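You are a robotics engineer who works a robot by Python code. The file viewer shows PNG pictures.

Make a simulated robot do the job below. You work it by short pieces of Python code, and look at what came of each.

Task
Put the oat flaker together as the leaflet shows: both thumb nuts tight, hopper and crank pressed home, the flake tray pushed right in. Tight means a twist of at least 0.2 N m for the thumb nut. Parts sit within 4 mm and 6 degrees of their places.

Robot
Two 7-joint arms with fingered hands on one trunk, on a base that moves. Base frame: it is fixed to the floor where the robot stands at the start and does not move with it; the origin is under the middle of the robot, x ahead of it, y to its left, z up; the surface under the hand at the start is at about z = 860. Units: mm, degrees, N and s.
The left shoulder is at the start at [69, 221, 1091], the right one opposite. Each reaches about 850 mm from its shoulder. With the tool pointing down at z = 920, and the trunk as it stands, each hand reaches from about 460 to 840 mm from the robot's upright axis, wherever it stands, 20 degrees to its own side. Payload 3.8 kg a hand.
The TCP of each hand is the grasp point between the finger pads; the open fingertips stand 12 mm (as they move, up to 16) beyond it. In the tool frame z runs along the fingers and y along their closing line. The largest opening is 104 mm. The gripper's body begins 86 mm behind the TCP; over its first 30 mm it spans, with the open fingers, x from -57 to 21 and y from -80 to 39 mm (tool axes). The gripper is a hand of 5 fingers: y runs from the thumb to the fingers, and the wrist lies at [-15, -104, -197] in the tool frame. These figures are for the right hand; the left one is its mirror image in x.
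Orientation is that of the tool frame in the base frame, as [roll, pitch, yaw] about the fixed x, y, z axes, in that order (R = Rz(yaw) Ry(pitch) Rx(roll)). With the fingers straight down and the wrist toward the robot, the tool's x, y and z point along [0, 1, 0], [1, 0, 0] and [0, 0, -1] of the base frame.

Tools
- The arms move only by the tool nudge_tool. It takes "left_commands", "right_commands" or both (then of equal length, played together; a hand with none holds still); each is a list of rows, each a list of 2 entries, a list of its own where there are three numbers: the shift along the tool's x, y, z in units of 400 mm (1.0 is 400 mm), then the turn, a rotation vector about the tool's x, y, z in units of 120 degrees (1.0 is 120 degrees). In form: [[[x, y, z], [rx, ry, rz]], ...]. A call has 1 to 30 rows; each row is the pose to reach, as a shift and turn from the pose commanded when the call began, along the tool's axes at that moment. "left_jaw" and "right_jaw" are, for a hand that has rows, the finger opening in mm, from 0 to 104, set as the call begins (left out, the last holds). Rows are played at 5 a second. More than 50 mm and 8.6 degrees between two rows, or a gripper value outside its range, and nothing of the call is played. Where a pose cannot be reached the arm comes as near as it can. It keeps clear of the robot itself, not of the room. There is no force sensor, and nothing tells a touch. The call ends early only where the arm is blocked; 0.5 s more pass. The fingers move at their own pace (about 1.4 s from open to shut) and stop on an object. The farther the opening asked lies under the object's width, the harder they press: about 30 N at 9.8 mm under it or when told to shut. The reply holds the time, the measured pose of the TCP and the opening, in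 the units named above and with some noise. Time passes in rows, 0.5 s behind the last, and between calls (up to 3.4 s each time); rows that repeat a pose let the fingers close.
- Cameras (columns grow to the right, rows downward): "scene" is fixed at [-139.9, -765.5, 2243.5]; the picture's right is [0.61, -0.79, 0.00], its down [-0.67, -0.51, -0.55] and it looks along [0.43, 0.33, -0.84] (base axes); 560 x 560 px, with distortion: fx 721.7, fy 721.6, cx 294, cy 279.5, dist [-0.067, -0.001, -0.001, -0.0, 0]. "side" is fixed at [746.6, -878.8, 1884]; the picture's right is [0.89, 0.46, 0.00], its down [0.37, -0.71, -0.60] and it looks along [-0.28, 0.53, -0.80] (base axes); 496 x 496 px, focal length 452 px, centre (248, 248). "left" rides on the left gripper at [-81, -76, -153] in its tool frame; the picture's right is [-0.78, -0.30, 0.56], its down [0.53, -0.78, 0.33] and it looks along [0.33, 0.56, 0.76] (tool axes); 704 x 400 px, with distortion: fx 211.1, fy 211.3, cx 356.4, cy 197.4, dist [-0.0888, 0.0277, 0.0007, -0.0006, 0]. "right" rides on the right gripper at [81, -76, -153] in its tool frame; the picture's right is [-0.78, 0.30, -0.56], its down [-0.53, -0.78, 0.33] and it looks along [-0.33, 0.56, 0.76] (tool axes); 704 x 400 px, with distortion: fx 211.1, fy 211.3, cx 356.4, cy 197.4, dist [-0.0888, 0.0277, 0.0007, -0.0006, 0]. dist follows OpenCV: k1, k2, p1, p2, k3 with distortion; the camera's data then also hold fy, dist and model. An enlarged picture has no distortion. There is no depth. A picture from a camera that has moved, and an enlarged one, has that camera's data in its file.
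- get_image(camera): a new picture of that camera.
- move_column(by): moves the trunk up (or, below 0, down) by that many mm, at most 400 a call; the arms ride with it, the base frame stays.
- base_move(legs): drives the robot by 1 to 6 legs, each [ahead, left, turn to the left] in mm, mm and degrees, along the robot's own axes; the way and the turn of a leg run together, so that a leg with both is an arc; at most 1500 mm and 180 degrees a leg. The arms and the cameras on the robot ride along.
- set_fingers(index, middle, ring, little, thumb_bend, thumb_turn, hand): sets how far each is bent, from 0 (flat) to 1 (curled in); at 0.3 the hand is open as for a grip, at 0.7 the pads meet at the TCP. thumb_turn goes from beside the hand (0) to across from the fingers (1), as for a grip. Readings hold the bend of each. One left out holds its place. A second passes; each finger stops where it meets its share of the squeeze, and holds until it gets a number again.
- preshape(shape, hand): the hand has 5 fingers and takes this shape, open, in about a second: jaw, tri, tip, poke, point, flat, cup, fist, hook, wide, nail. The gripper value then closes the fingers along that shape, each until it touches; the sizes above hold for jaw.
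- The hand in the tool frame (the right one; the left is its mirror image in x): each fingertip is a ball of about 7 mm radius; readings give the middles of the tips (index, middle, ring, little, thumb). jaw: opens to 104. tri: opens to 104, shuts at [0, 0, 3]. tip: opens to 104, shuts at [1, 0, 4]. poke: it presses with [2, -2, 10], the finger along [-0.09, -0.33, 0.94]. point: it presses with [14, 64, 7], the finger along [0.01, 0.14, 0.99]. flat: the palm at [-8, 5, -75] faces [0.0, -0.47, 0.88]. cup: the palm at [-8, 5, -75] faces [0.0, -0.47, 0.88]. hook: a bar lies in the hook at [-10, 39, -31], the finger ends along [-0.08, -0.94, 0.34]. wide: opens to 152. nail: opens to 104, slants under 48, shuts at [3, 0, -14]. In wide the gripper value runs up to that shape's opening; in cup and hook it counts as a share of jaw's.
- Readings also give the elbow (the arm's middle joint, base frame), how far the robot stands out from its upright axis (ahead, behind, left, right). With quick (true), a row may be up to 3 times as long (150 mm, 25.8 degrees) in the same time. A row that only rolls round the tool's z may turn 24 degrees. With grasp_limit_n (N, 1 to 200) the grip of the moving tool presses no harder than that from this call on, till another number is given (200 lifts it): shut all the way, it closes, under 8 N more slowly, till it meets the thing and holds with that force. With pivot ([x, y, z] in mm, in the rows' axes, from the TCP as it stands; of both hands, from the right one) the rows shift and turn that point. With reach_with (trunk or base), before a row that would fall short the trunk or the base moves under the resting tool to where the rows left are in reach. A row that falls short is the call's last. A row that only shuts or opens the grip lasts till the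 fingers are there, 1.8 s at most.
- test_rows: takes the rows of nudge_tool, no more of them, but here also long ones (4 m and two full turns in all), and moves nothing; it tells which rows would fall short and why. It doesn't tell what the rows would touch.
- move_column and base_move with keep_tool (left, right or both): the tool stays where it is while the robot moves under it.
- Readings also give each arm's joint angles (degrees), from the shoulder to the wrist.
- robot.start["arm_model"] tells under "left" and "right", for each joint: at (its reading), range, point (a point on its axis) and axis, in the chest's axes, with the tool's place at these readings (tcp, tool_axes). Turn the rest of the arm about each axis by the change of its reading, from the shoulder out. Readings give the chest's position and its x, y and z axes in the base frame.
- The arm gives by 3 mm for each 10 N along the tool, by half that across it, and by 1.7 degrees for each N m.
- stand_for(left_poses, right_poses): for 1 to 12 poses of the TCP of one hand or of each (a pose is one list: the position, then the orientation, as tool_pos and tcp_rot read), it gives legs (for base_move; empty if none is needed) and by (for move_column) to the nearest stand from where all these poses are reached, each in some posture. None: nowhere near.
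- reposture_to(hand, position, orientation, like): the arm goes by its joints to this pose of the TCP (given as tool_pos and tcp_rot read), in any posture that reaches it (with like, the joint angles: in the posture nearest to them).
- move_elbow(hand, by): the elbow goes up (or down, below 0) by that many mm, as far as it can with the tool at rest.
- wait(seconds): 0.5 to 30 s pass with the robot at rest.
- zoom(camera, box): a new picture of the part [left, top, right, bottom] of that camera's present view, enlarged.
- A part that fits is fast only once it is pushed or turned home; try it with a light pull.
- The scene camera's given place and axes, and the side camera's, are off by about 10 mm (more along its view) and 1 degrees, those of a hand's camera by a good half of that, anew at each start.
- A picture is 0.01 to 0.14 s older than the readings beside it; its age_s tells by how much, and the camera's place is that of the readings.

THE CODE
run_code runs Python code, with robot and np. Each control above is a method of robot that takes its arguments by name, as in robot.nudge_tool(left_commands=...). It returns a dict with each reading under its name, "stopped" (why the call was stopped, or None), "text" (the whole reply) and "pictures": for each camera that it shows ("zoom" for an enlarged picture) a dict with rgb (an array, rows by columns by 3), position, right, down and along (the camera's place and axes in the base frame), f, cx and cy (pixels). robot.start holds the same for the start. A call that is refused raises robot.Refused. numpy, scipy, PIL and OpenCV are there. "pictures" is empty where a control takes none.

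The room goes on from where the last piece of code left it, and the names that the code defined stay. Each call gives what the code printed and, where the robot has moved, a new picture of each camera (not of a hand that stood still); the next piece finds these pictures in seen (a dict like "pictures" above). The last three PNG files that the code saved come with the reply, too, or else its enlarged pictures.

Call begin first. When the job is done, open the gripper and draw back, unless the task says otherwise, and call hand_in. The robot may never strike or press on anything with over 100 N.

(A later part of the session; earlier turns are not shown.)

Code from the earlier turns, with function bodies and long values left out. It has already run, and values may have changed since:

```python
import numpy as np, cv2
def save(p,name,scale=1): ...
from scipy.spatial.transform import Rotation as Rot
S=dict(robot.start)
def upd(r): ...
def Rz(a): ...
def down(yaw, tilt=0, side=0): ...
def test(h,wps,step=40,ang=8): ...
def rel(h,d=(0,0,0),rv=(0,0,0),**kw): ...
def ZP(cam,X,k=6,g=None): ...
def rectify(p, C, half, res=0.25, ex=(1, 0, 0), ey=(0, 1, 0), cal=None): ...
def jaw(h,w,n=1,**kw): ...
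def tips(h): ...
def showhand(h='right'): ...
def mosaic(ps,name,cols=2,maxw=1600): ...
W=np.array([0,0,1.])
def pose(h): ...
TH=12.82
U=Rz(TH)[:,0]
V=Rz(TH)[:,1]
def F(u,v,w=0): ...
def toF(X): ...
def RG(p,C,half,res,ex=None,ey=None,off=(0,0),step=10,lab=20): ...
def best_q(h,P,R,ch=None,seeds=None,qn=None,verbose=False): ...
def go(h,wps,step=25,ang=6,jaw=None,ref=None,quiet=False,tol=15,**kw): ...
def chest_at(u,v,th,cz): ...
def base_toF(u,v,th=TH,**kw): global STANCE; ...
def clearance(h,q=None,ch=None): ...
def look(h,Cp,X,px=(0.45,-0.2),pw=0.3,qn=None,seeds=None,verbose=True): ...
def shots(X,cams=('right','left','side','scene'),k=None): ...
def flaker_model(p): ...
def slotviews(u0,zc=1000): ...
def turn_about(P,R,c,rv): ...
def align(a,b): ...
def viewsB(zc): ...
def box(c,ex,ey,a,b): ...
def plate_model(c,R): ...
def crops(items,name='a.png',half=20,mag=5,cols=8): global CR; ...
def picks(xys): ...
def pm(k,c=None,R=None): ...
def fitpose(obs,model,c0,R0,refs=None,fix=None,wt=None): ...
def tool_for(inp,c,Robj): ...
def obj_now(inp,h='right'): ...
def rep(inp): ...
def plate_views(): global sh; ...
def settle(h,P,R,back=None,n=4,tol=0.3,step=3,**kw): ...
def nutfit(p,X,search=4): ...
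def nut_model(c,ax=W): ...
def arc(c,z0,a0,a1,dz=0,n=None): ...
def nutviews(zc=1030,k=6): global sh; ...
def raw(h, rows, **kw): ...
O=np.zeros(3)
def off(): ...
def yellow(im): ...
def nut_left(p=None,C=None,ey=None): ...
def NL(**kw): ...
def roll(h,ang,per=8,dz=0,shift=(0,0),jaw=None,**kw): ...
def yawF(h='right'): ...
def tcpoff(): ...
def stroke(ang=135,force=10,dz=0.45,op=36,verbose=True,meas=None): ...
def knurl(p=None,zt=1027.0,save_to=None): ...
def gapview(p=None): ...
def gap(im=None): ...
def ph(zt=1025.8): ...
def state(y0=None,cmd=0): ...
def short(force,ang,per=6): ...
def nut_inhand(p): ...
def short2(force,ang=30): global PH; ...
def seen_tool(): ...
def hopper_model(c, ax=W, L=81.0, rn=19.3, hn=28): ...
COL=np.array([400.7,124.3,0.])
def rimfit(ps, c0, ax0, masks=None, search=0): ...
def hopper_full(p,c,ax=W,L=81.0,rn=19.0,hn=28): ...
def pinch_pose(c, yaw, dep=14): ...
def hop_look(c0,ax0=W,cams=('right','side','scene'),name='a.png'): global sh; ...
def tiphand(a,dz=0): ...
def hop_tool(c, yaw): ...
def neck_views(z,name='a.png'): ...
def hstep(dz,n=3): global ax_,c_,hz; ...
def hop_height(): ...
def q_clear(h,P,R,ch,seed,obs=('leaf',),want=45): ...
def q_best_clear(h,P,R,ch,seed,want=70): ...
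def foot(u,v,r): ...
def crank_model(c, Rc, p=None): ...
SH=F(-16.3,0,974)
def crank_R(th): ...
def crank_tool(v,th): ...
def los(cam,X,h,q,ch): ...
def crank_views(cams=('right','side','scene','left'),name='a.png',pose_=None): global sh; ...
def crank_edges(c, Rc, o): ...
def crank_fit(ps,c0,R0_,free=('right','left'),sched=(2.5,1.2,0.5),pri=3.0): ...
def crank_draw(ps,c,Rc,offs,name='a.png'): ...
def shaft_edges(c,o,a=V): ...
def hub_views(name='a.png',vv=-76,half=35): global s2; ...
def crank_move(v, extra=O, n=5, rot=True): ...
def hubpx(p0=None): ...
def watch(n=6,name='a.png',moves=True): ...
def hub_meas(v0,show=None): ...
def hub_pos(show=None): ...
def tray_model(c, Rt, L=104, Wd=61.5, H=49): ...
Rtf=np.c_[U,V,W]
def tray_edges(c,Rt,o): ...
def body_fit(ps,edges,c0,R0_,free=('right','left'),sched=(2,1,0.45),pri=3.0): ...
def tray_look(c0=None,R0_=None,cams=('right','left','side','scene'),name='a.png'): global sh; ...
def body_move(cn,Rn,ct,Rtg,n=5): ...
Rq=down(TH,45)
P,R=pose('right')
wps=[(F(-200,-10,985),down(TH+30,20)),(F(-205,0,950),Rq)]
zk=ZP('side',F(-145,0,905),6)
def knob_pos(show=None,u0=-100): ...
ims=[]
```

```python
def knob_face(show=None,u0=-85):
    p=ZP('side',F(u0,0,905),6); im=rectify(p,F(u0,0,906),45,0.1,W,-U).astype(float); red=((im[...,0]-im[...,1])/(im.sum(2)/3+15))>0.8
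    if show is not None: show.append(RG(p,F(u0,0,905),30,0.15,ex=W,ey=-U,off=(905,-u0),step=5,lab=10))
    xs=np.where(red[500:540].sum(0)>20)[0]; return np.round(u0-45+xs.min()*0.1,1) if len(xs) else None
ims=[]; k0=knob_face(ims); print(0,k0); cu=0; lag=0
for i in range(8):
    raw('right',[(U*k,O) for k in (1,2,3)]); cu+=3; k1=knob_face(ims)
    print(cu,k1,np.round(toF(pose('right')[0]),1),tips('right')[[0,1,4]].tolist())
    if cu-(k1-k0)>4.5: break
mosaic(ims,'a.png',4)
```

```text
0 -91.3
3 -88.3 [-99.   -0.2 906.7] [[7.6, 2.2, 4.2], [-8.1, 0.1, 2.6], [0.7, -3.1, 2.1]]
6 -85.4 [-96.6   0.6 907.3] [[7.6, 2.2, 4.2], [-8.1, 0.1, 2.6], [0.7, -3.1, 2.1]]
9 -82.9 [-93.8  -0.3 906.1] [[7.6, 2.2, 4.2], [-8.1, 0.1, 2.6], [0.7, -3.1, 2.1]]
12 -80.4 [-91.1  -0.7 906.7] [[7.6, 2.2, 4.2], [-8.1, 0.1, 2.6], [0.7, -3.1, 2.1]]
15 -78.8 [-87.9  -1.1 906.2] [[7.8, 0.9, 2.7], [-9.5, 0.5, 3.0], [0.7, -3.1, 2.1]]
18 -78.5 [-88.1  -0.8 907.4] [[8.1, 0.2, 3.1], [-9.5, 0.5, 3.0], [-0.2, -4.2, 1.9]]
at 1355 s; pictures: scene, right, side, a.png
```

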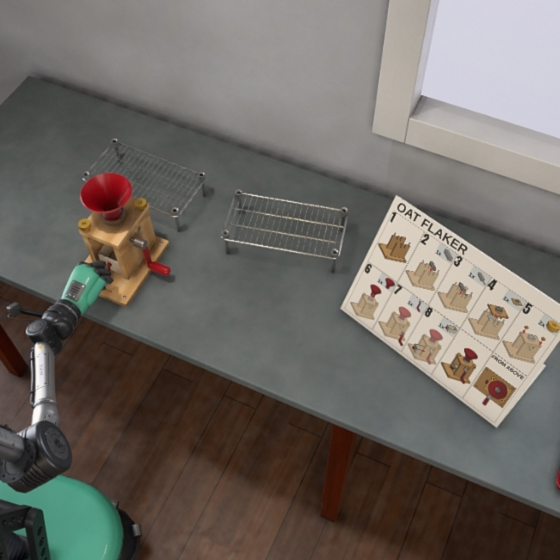

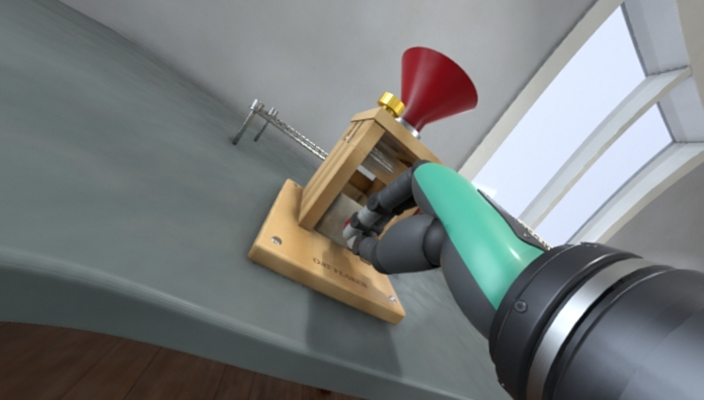

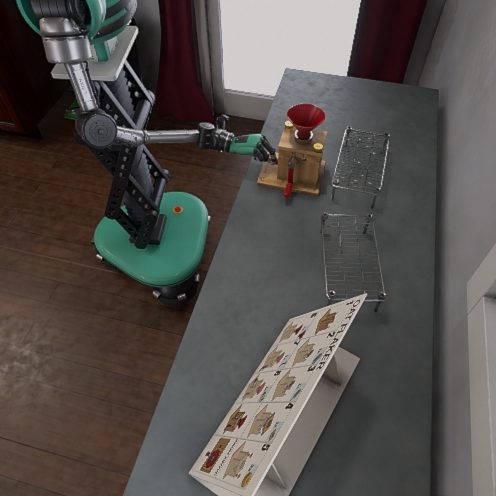

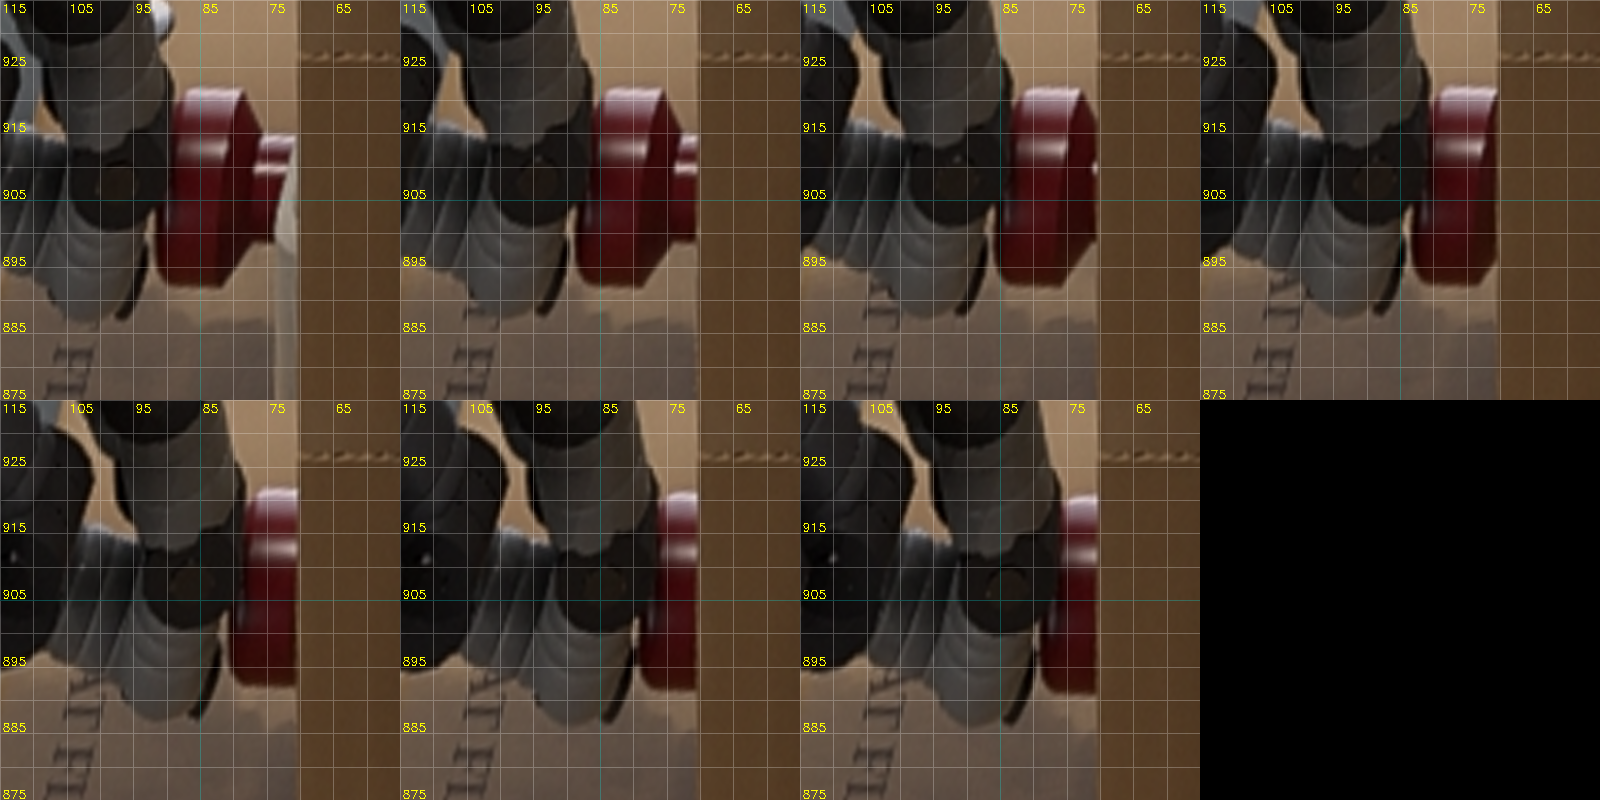

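```python
raw('right',[(U*-k,O) for k in (2,4,7,11,16,22,30,40,50)])
go('right',(F(-200,-10,985),down(TH,35)),step=12)
jaw('right',80,5,grasp_limit_n=200)
print(knob_face(),hub_pos())
c,Rt=tray_look(F(-3,0,875),Rtf,cams=('right','scene'),name='c.png')
s3=shots(F(-10,-15,975),('right','left','side','scene'),{'right':1.8,'left':2.6,'side':4,'scene':3.6})
mosaic(list(s3.values()),'a.png',2)
c_,ax_,s_=rimfit([s3[k] for k in ('left','side','scene')],COL+W*1092,W); print('hopper',toF(c_),np.degrees(ax_[:2]))
c,Rc,offs,s=crank_fit({k:ZP(k,F(-16,-90,940),6) for k in ('side','scene')},SH+V*-58,crank_R(90),sched=(1.5,0.6)); print('crank',toF(c),Rot.from_matrix(Rz(TH).T@Rc@crank_R(90).T@Rz(TH)).as_rotvec(degrees=True))
```

```text
right at [206.01  69.45 985.26] err [-1.15 -0.5   0.26] [-0.14  0.17 -0.04] open 0.1 q [-16.  34. -32. 121. -51. -53.  78.]
-78.9 (np.float64(-58.0), np.float64(-80.4))
tray [ -3.21  -1.81 876.97] rot(U,V,W) [-0.25 -1.71 -3.84] {'right': array([ 3.4 , -3.1 , -1.95])} 6.3
hopper [   1.35   -0.13 1092.89] [-0.26  0.31]
crank [-16.1  -58.94 973.82] [-1.09 -1.18 -0.07]
at 1362 s; pictures: scene, right, side, c.png, a.png
```

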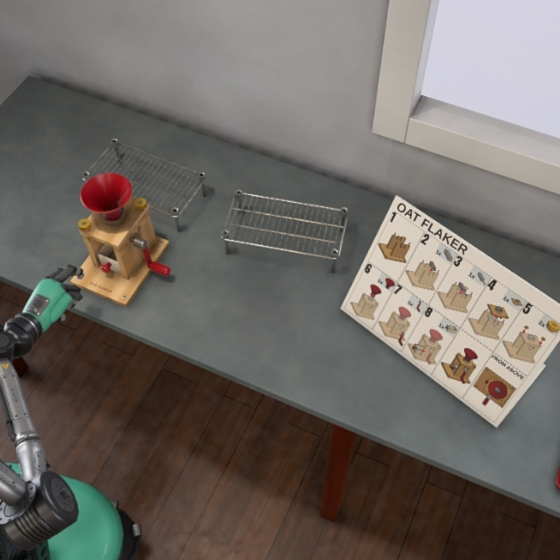

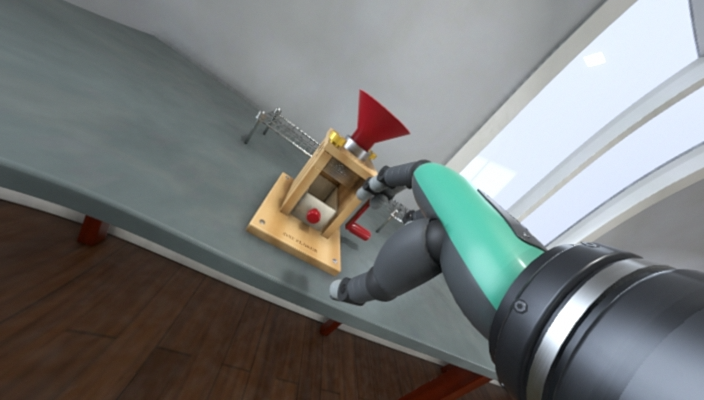

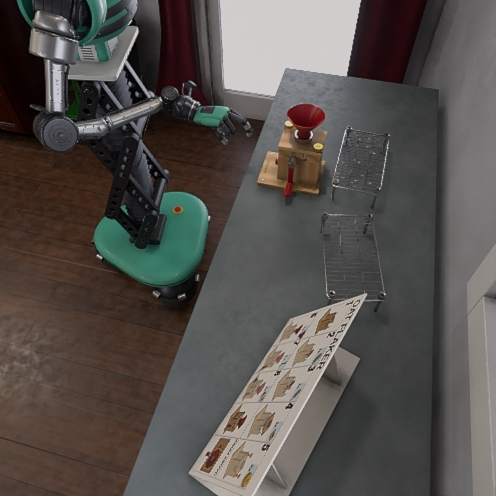

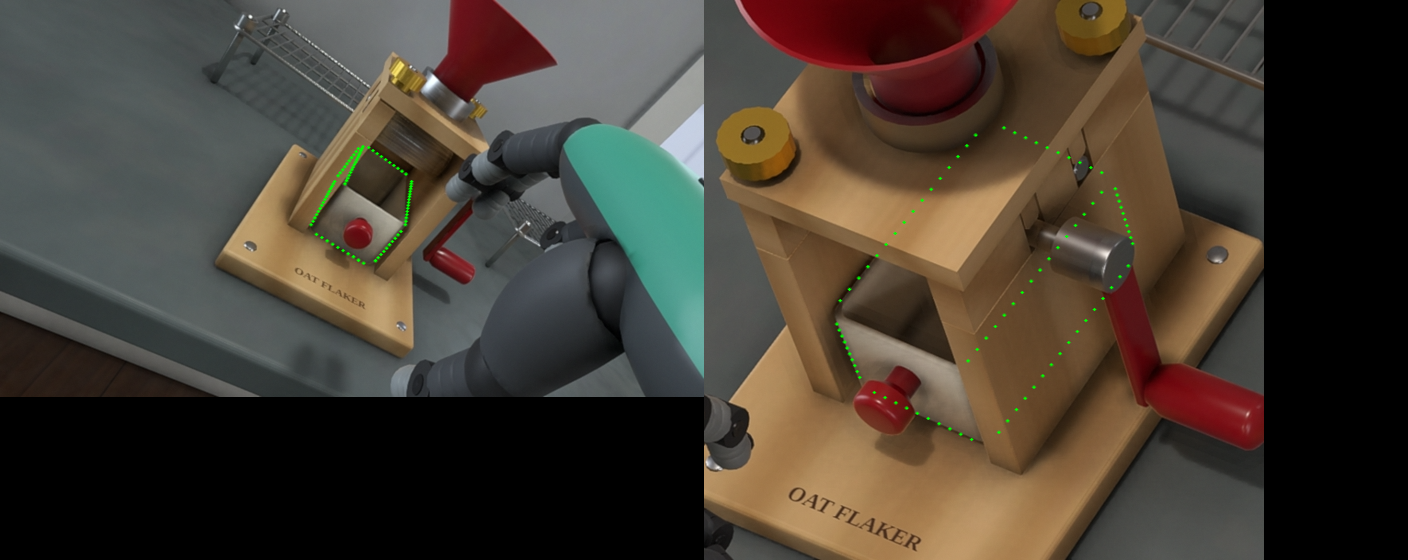

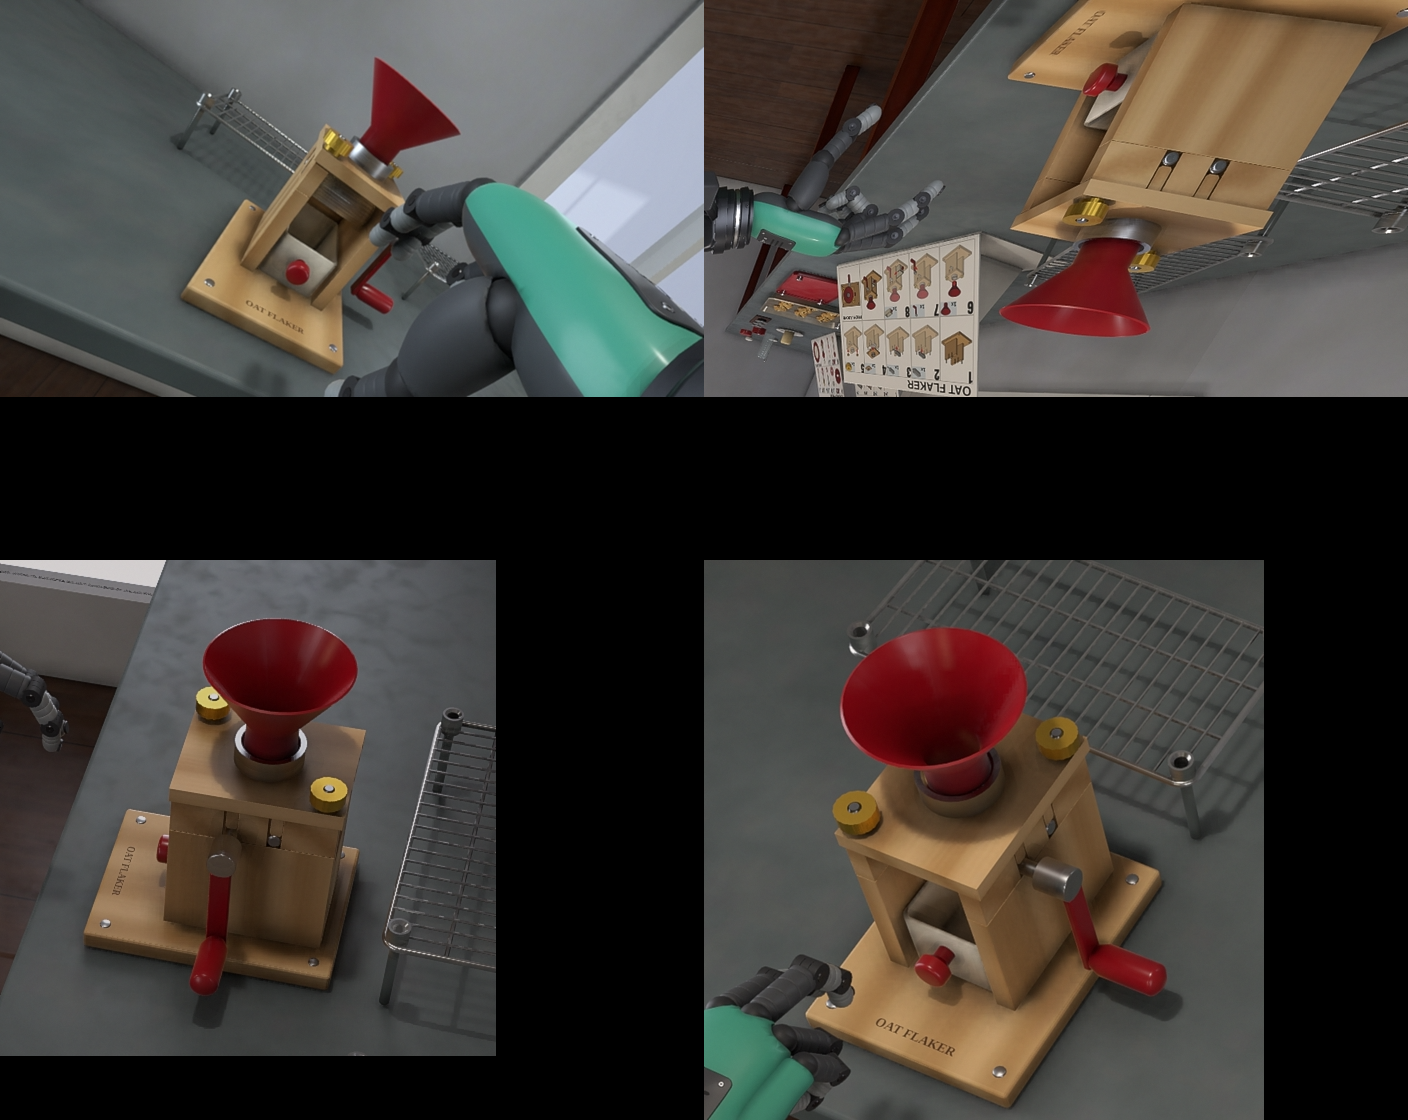

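```python
base_toF(-780,100,TH+10)
upd(robot.preshape(shape='jaw',hand='left')); upd(robot.preshape(shape='jaw',hand='right')); upd(robot.wait(seconds=3))
print(knob_face(),hub_pos(),np.round(toF(pose('right')[0])),np.round(toF(pose('left')[0])))
s3=shots(F(-10,-15,975),('left','side','scene'),{'left':3.5,'side':4,'scene':3.6})
mosaic(list(s3.values()),'a.png',2)
```

```text
base [-384.2   40.3   22.9] [465.0, 349.0, 568.0, 445.0] R [65.0, 38.0, 985.6] L [-189.3, 455.2, 1341.2]
-78.9 (np.float64(-58.0), np.float64(-80.4)) [-341.   -9.  985.] [-495.  455. 1339.]
at 1376 s; pictures: scene, right, left, side, a.png
```

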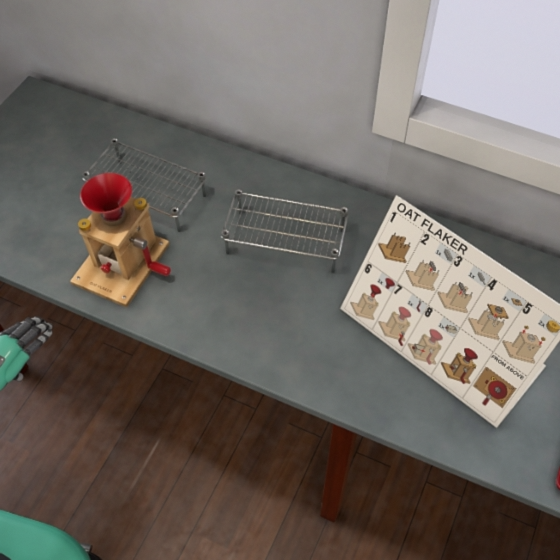

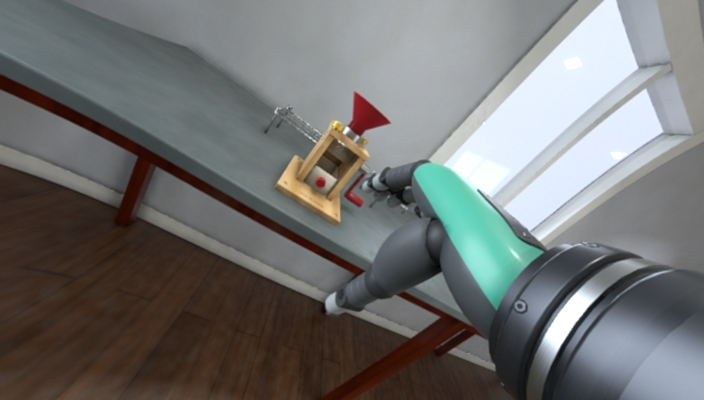

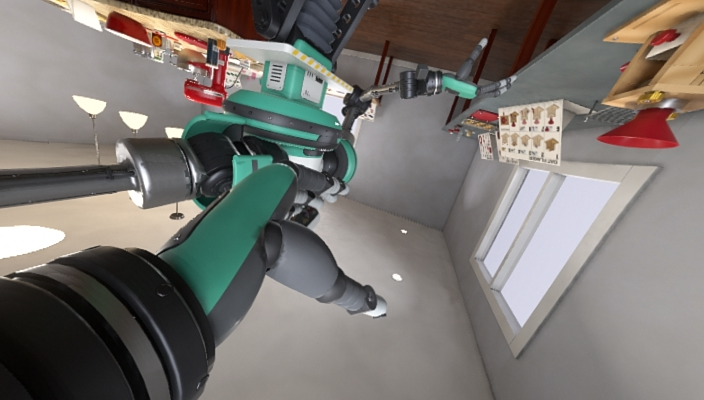

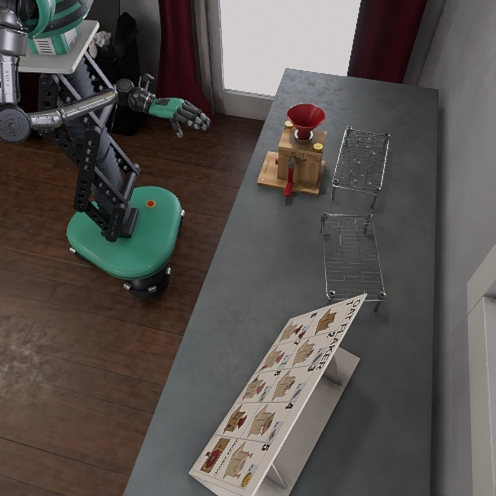

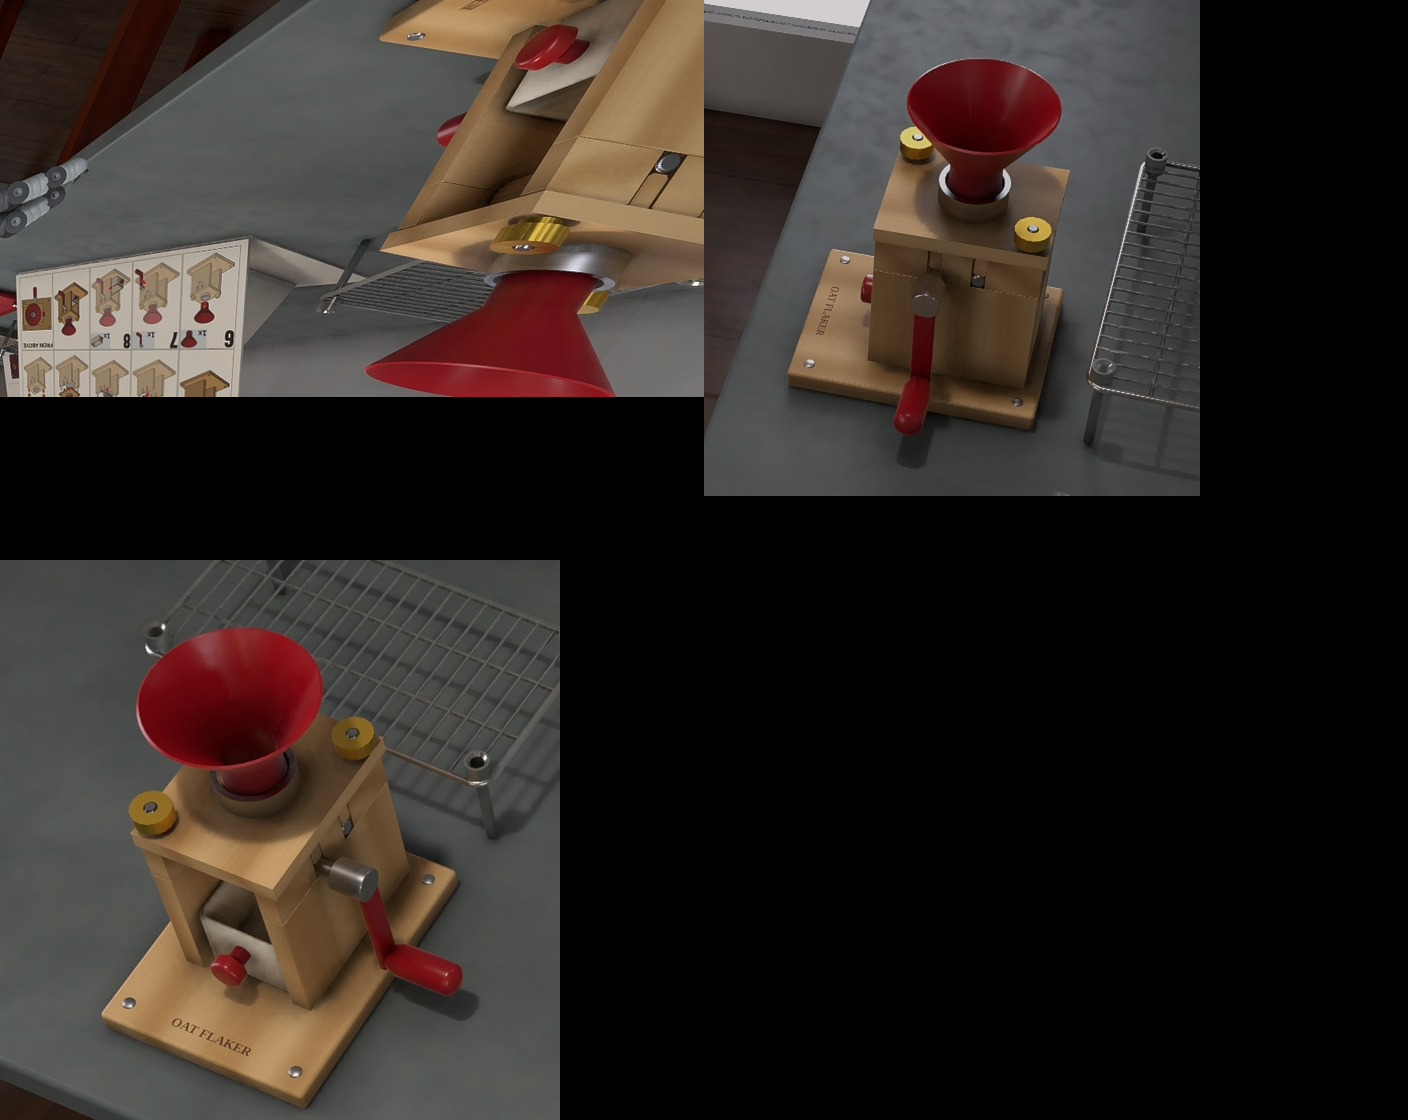

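```python
r = robot.get_image(camera="side")
print(r["text"][:1500])
from PIL import Image
Image.fromarray(r["pictures"]["side"]["rgb"]).save("final_side.png")
r2 = robot.get_image(camera="scene")
Image.fromarray(r2["pictures"]["scene"]["rgb"]).save("final_scene.png")
```

```text
taken
at 1379 s; pictures: final_side.png, final_scene.png
```

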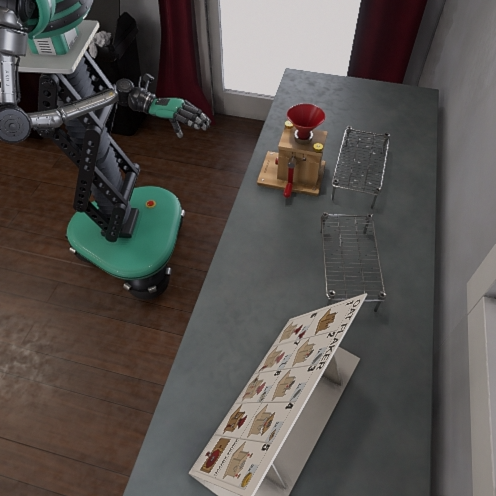

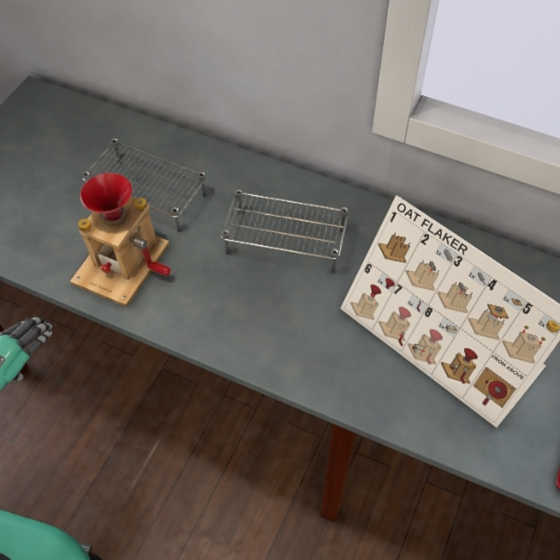

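Request:
hand_in()

```text
Handed in.
```

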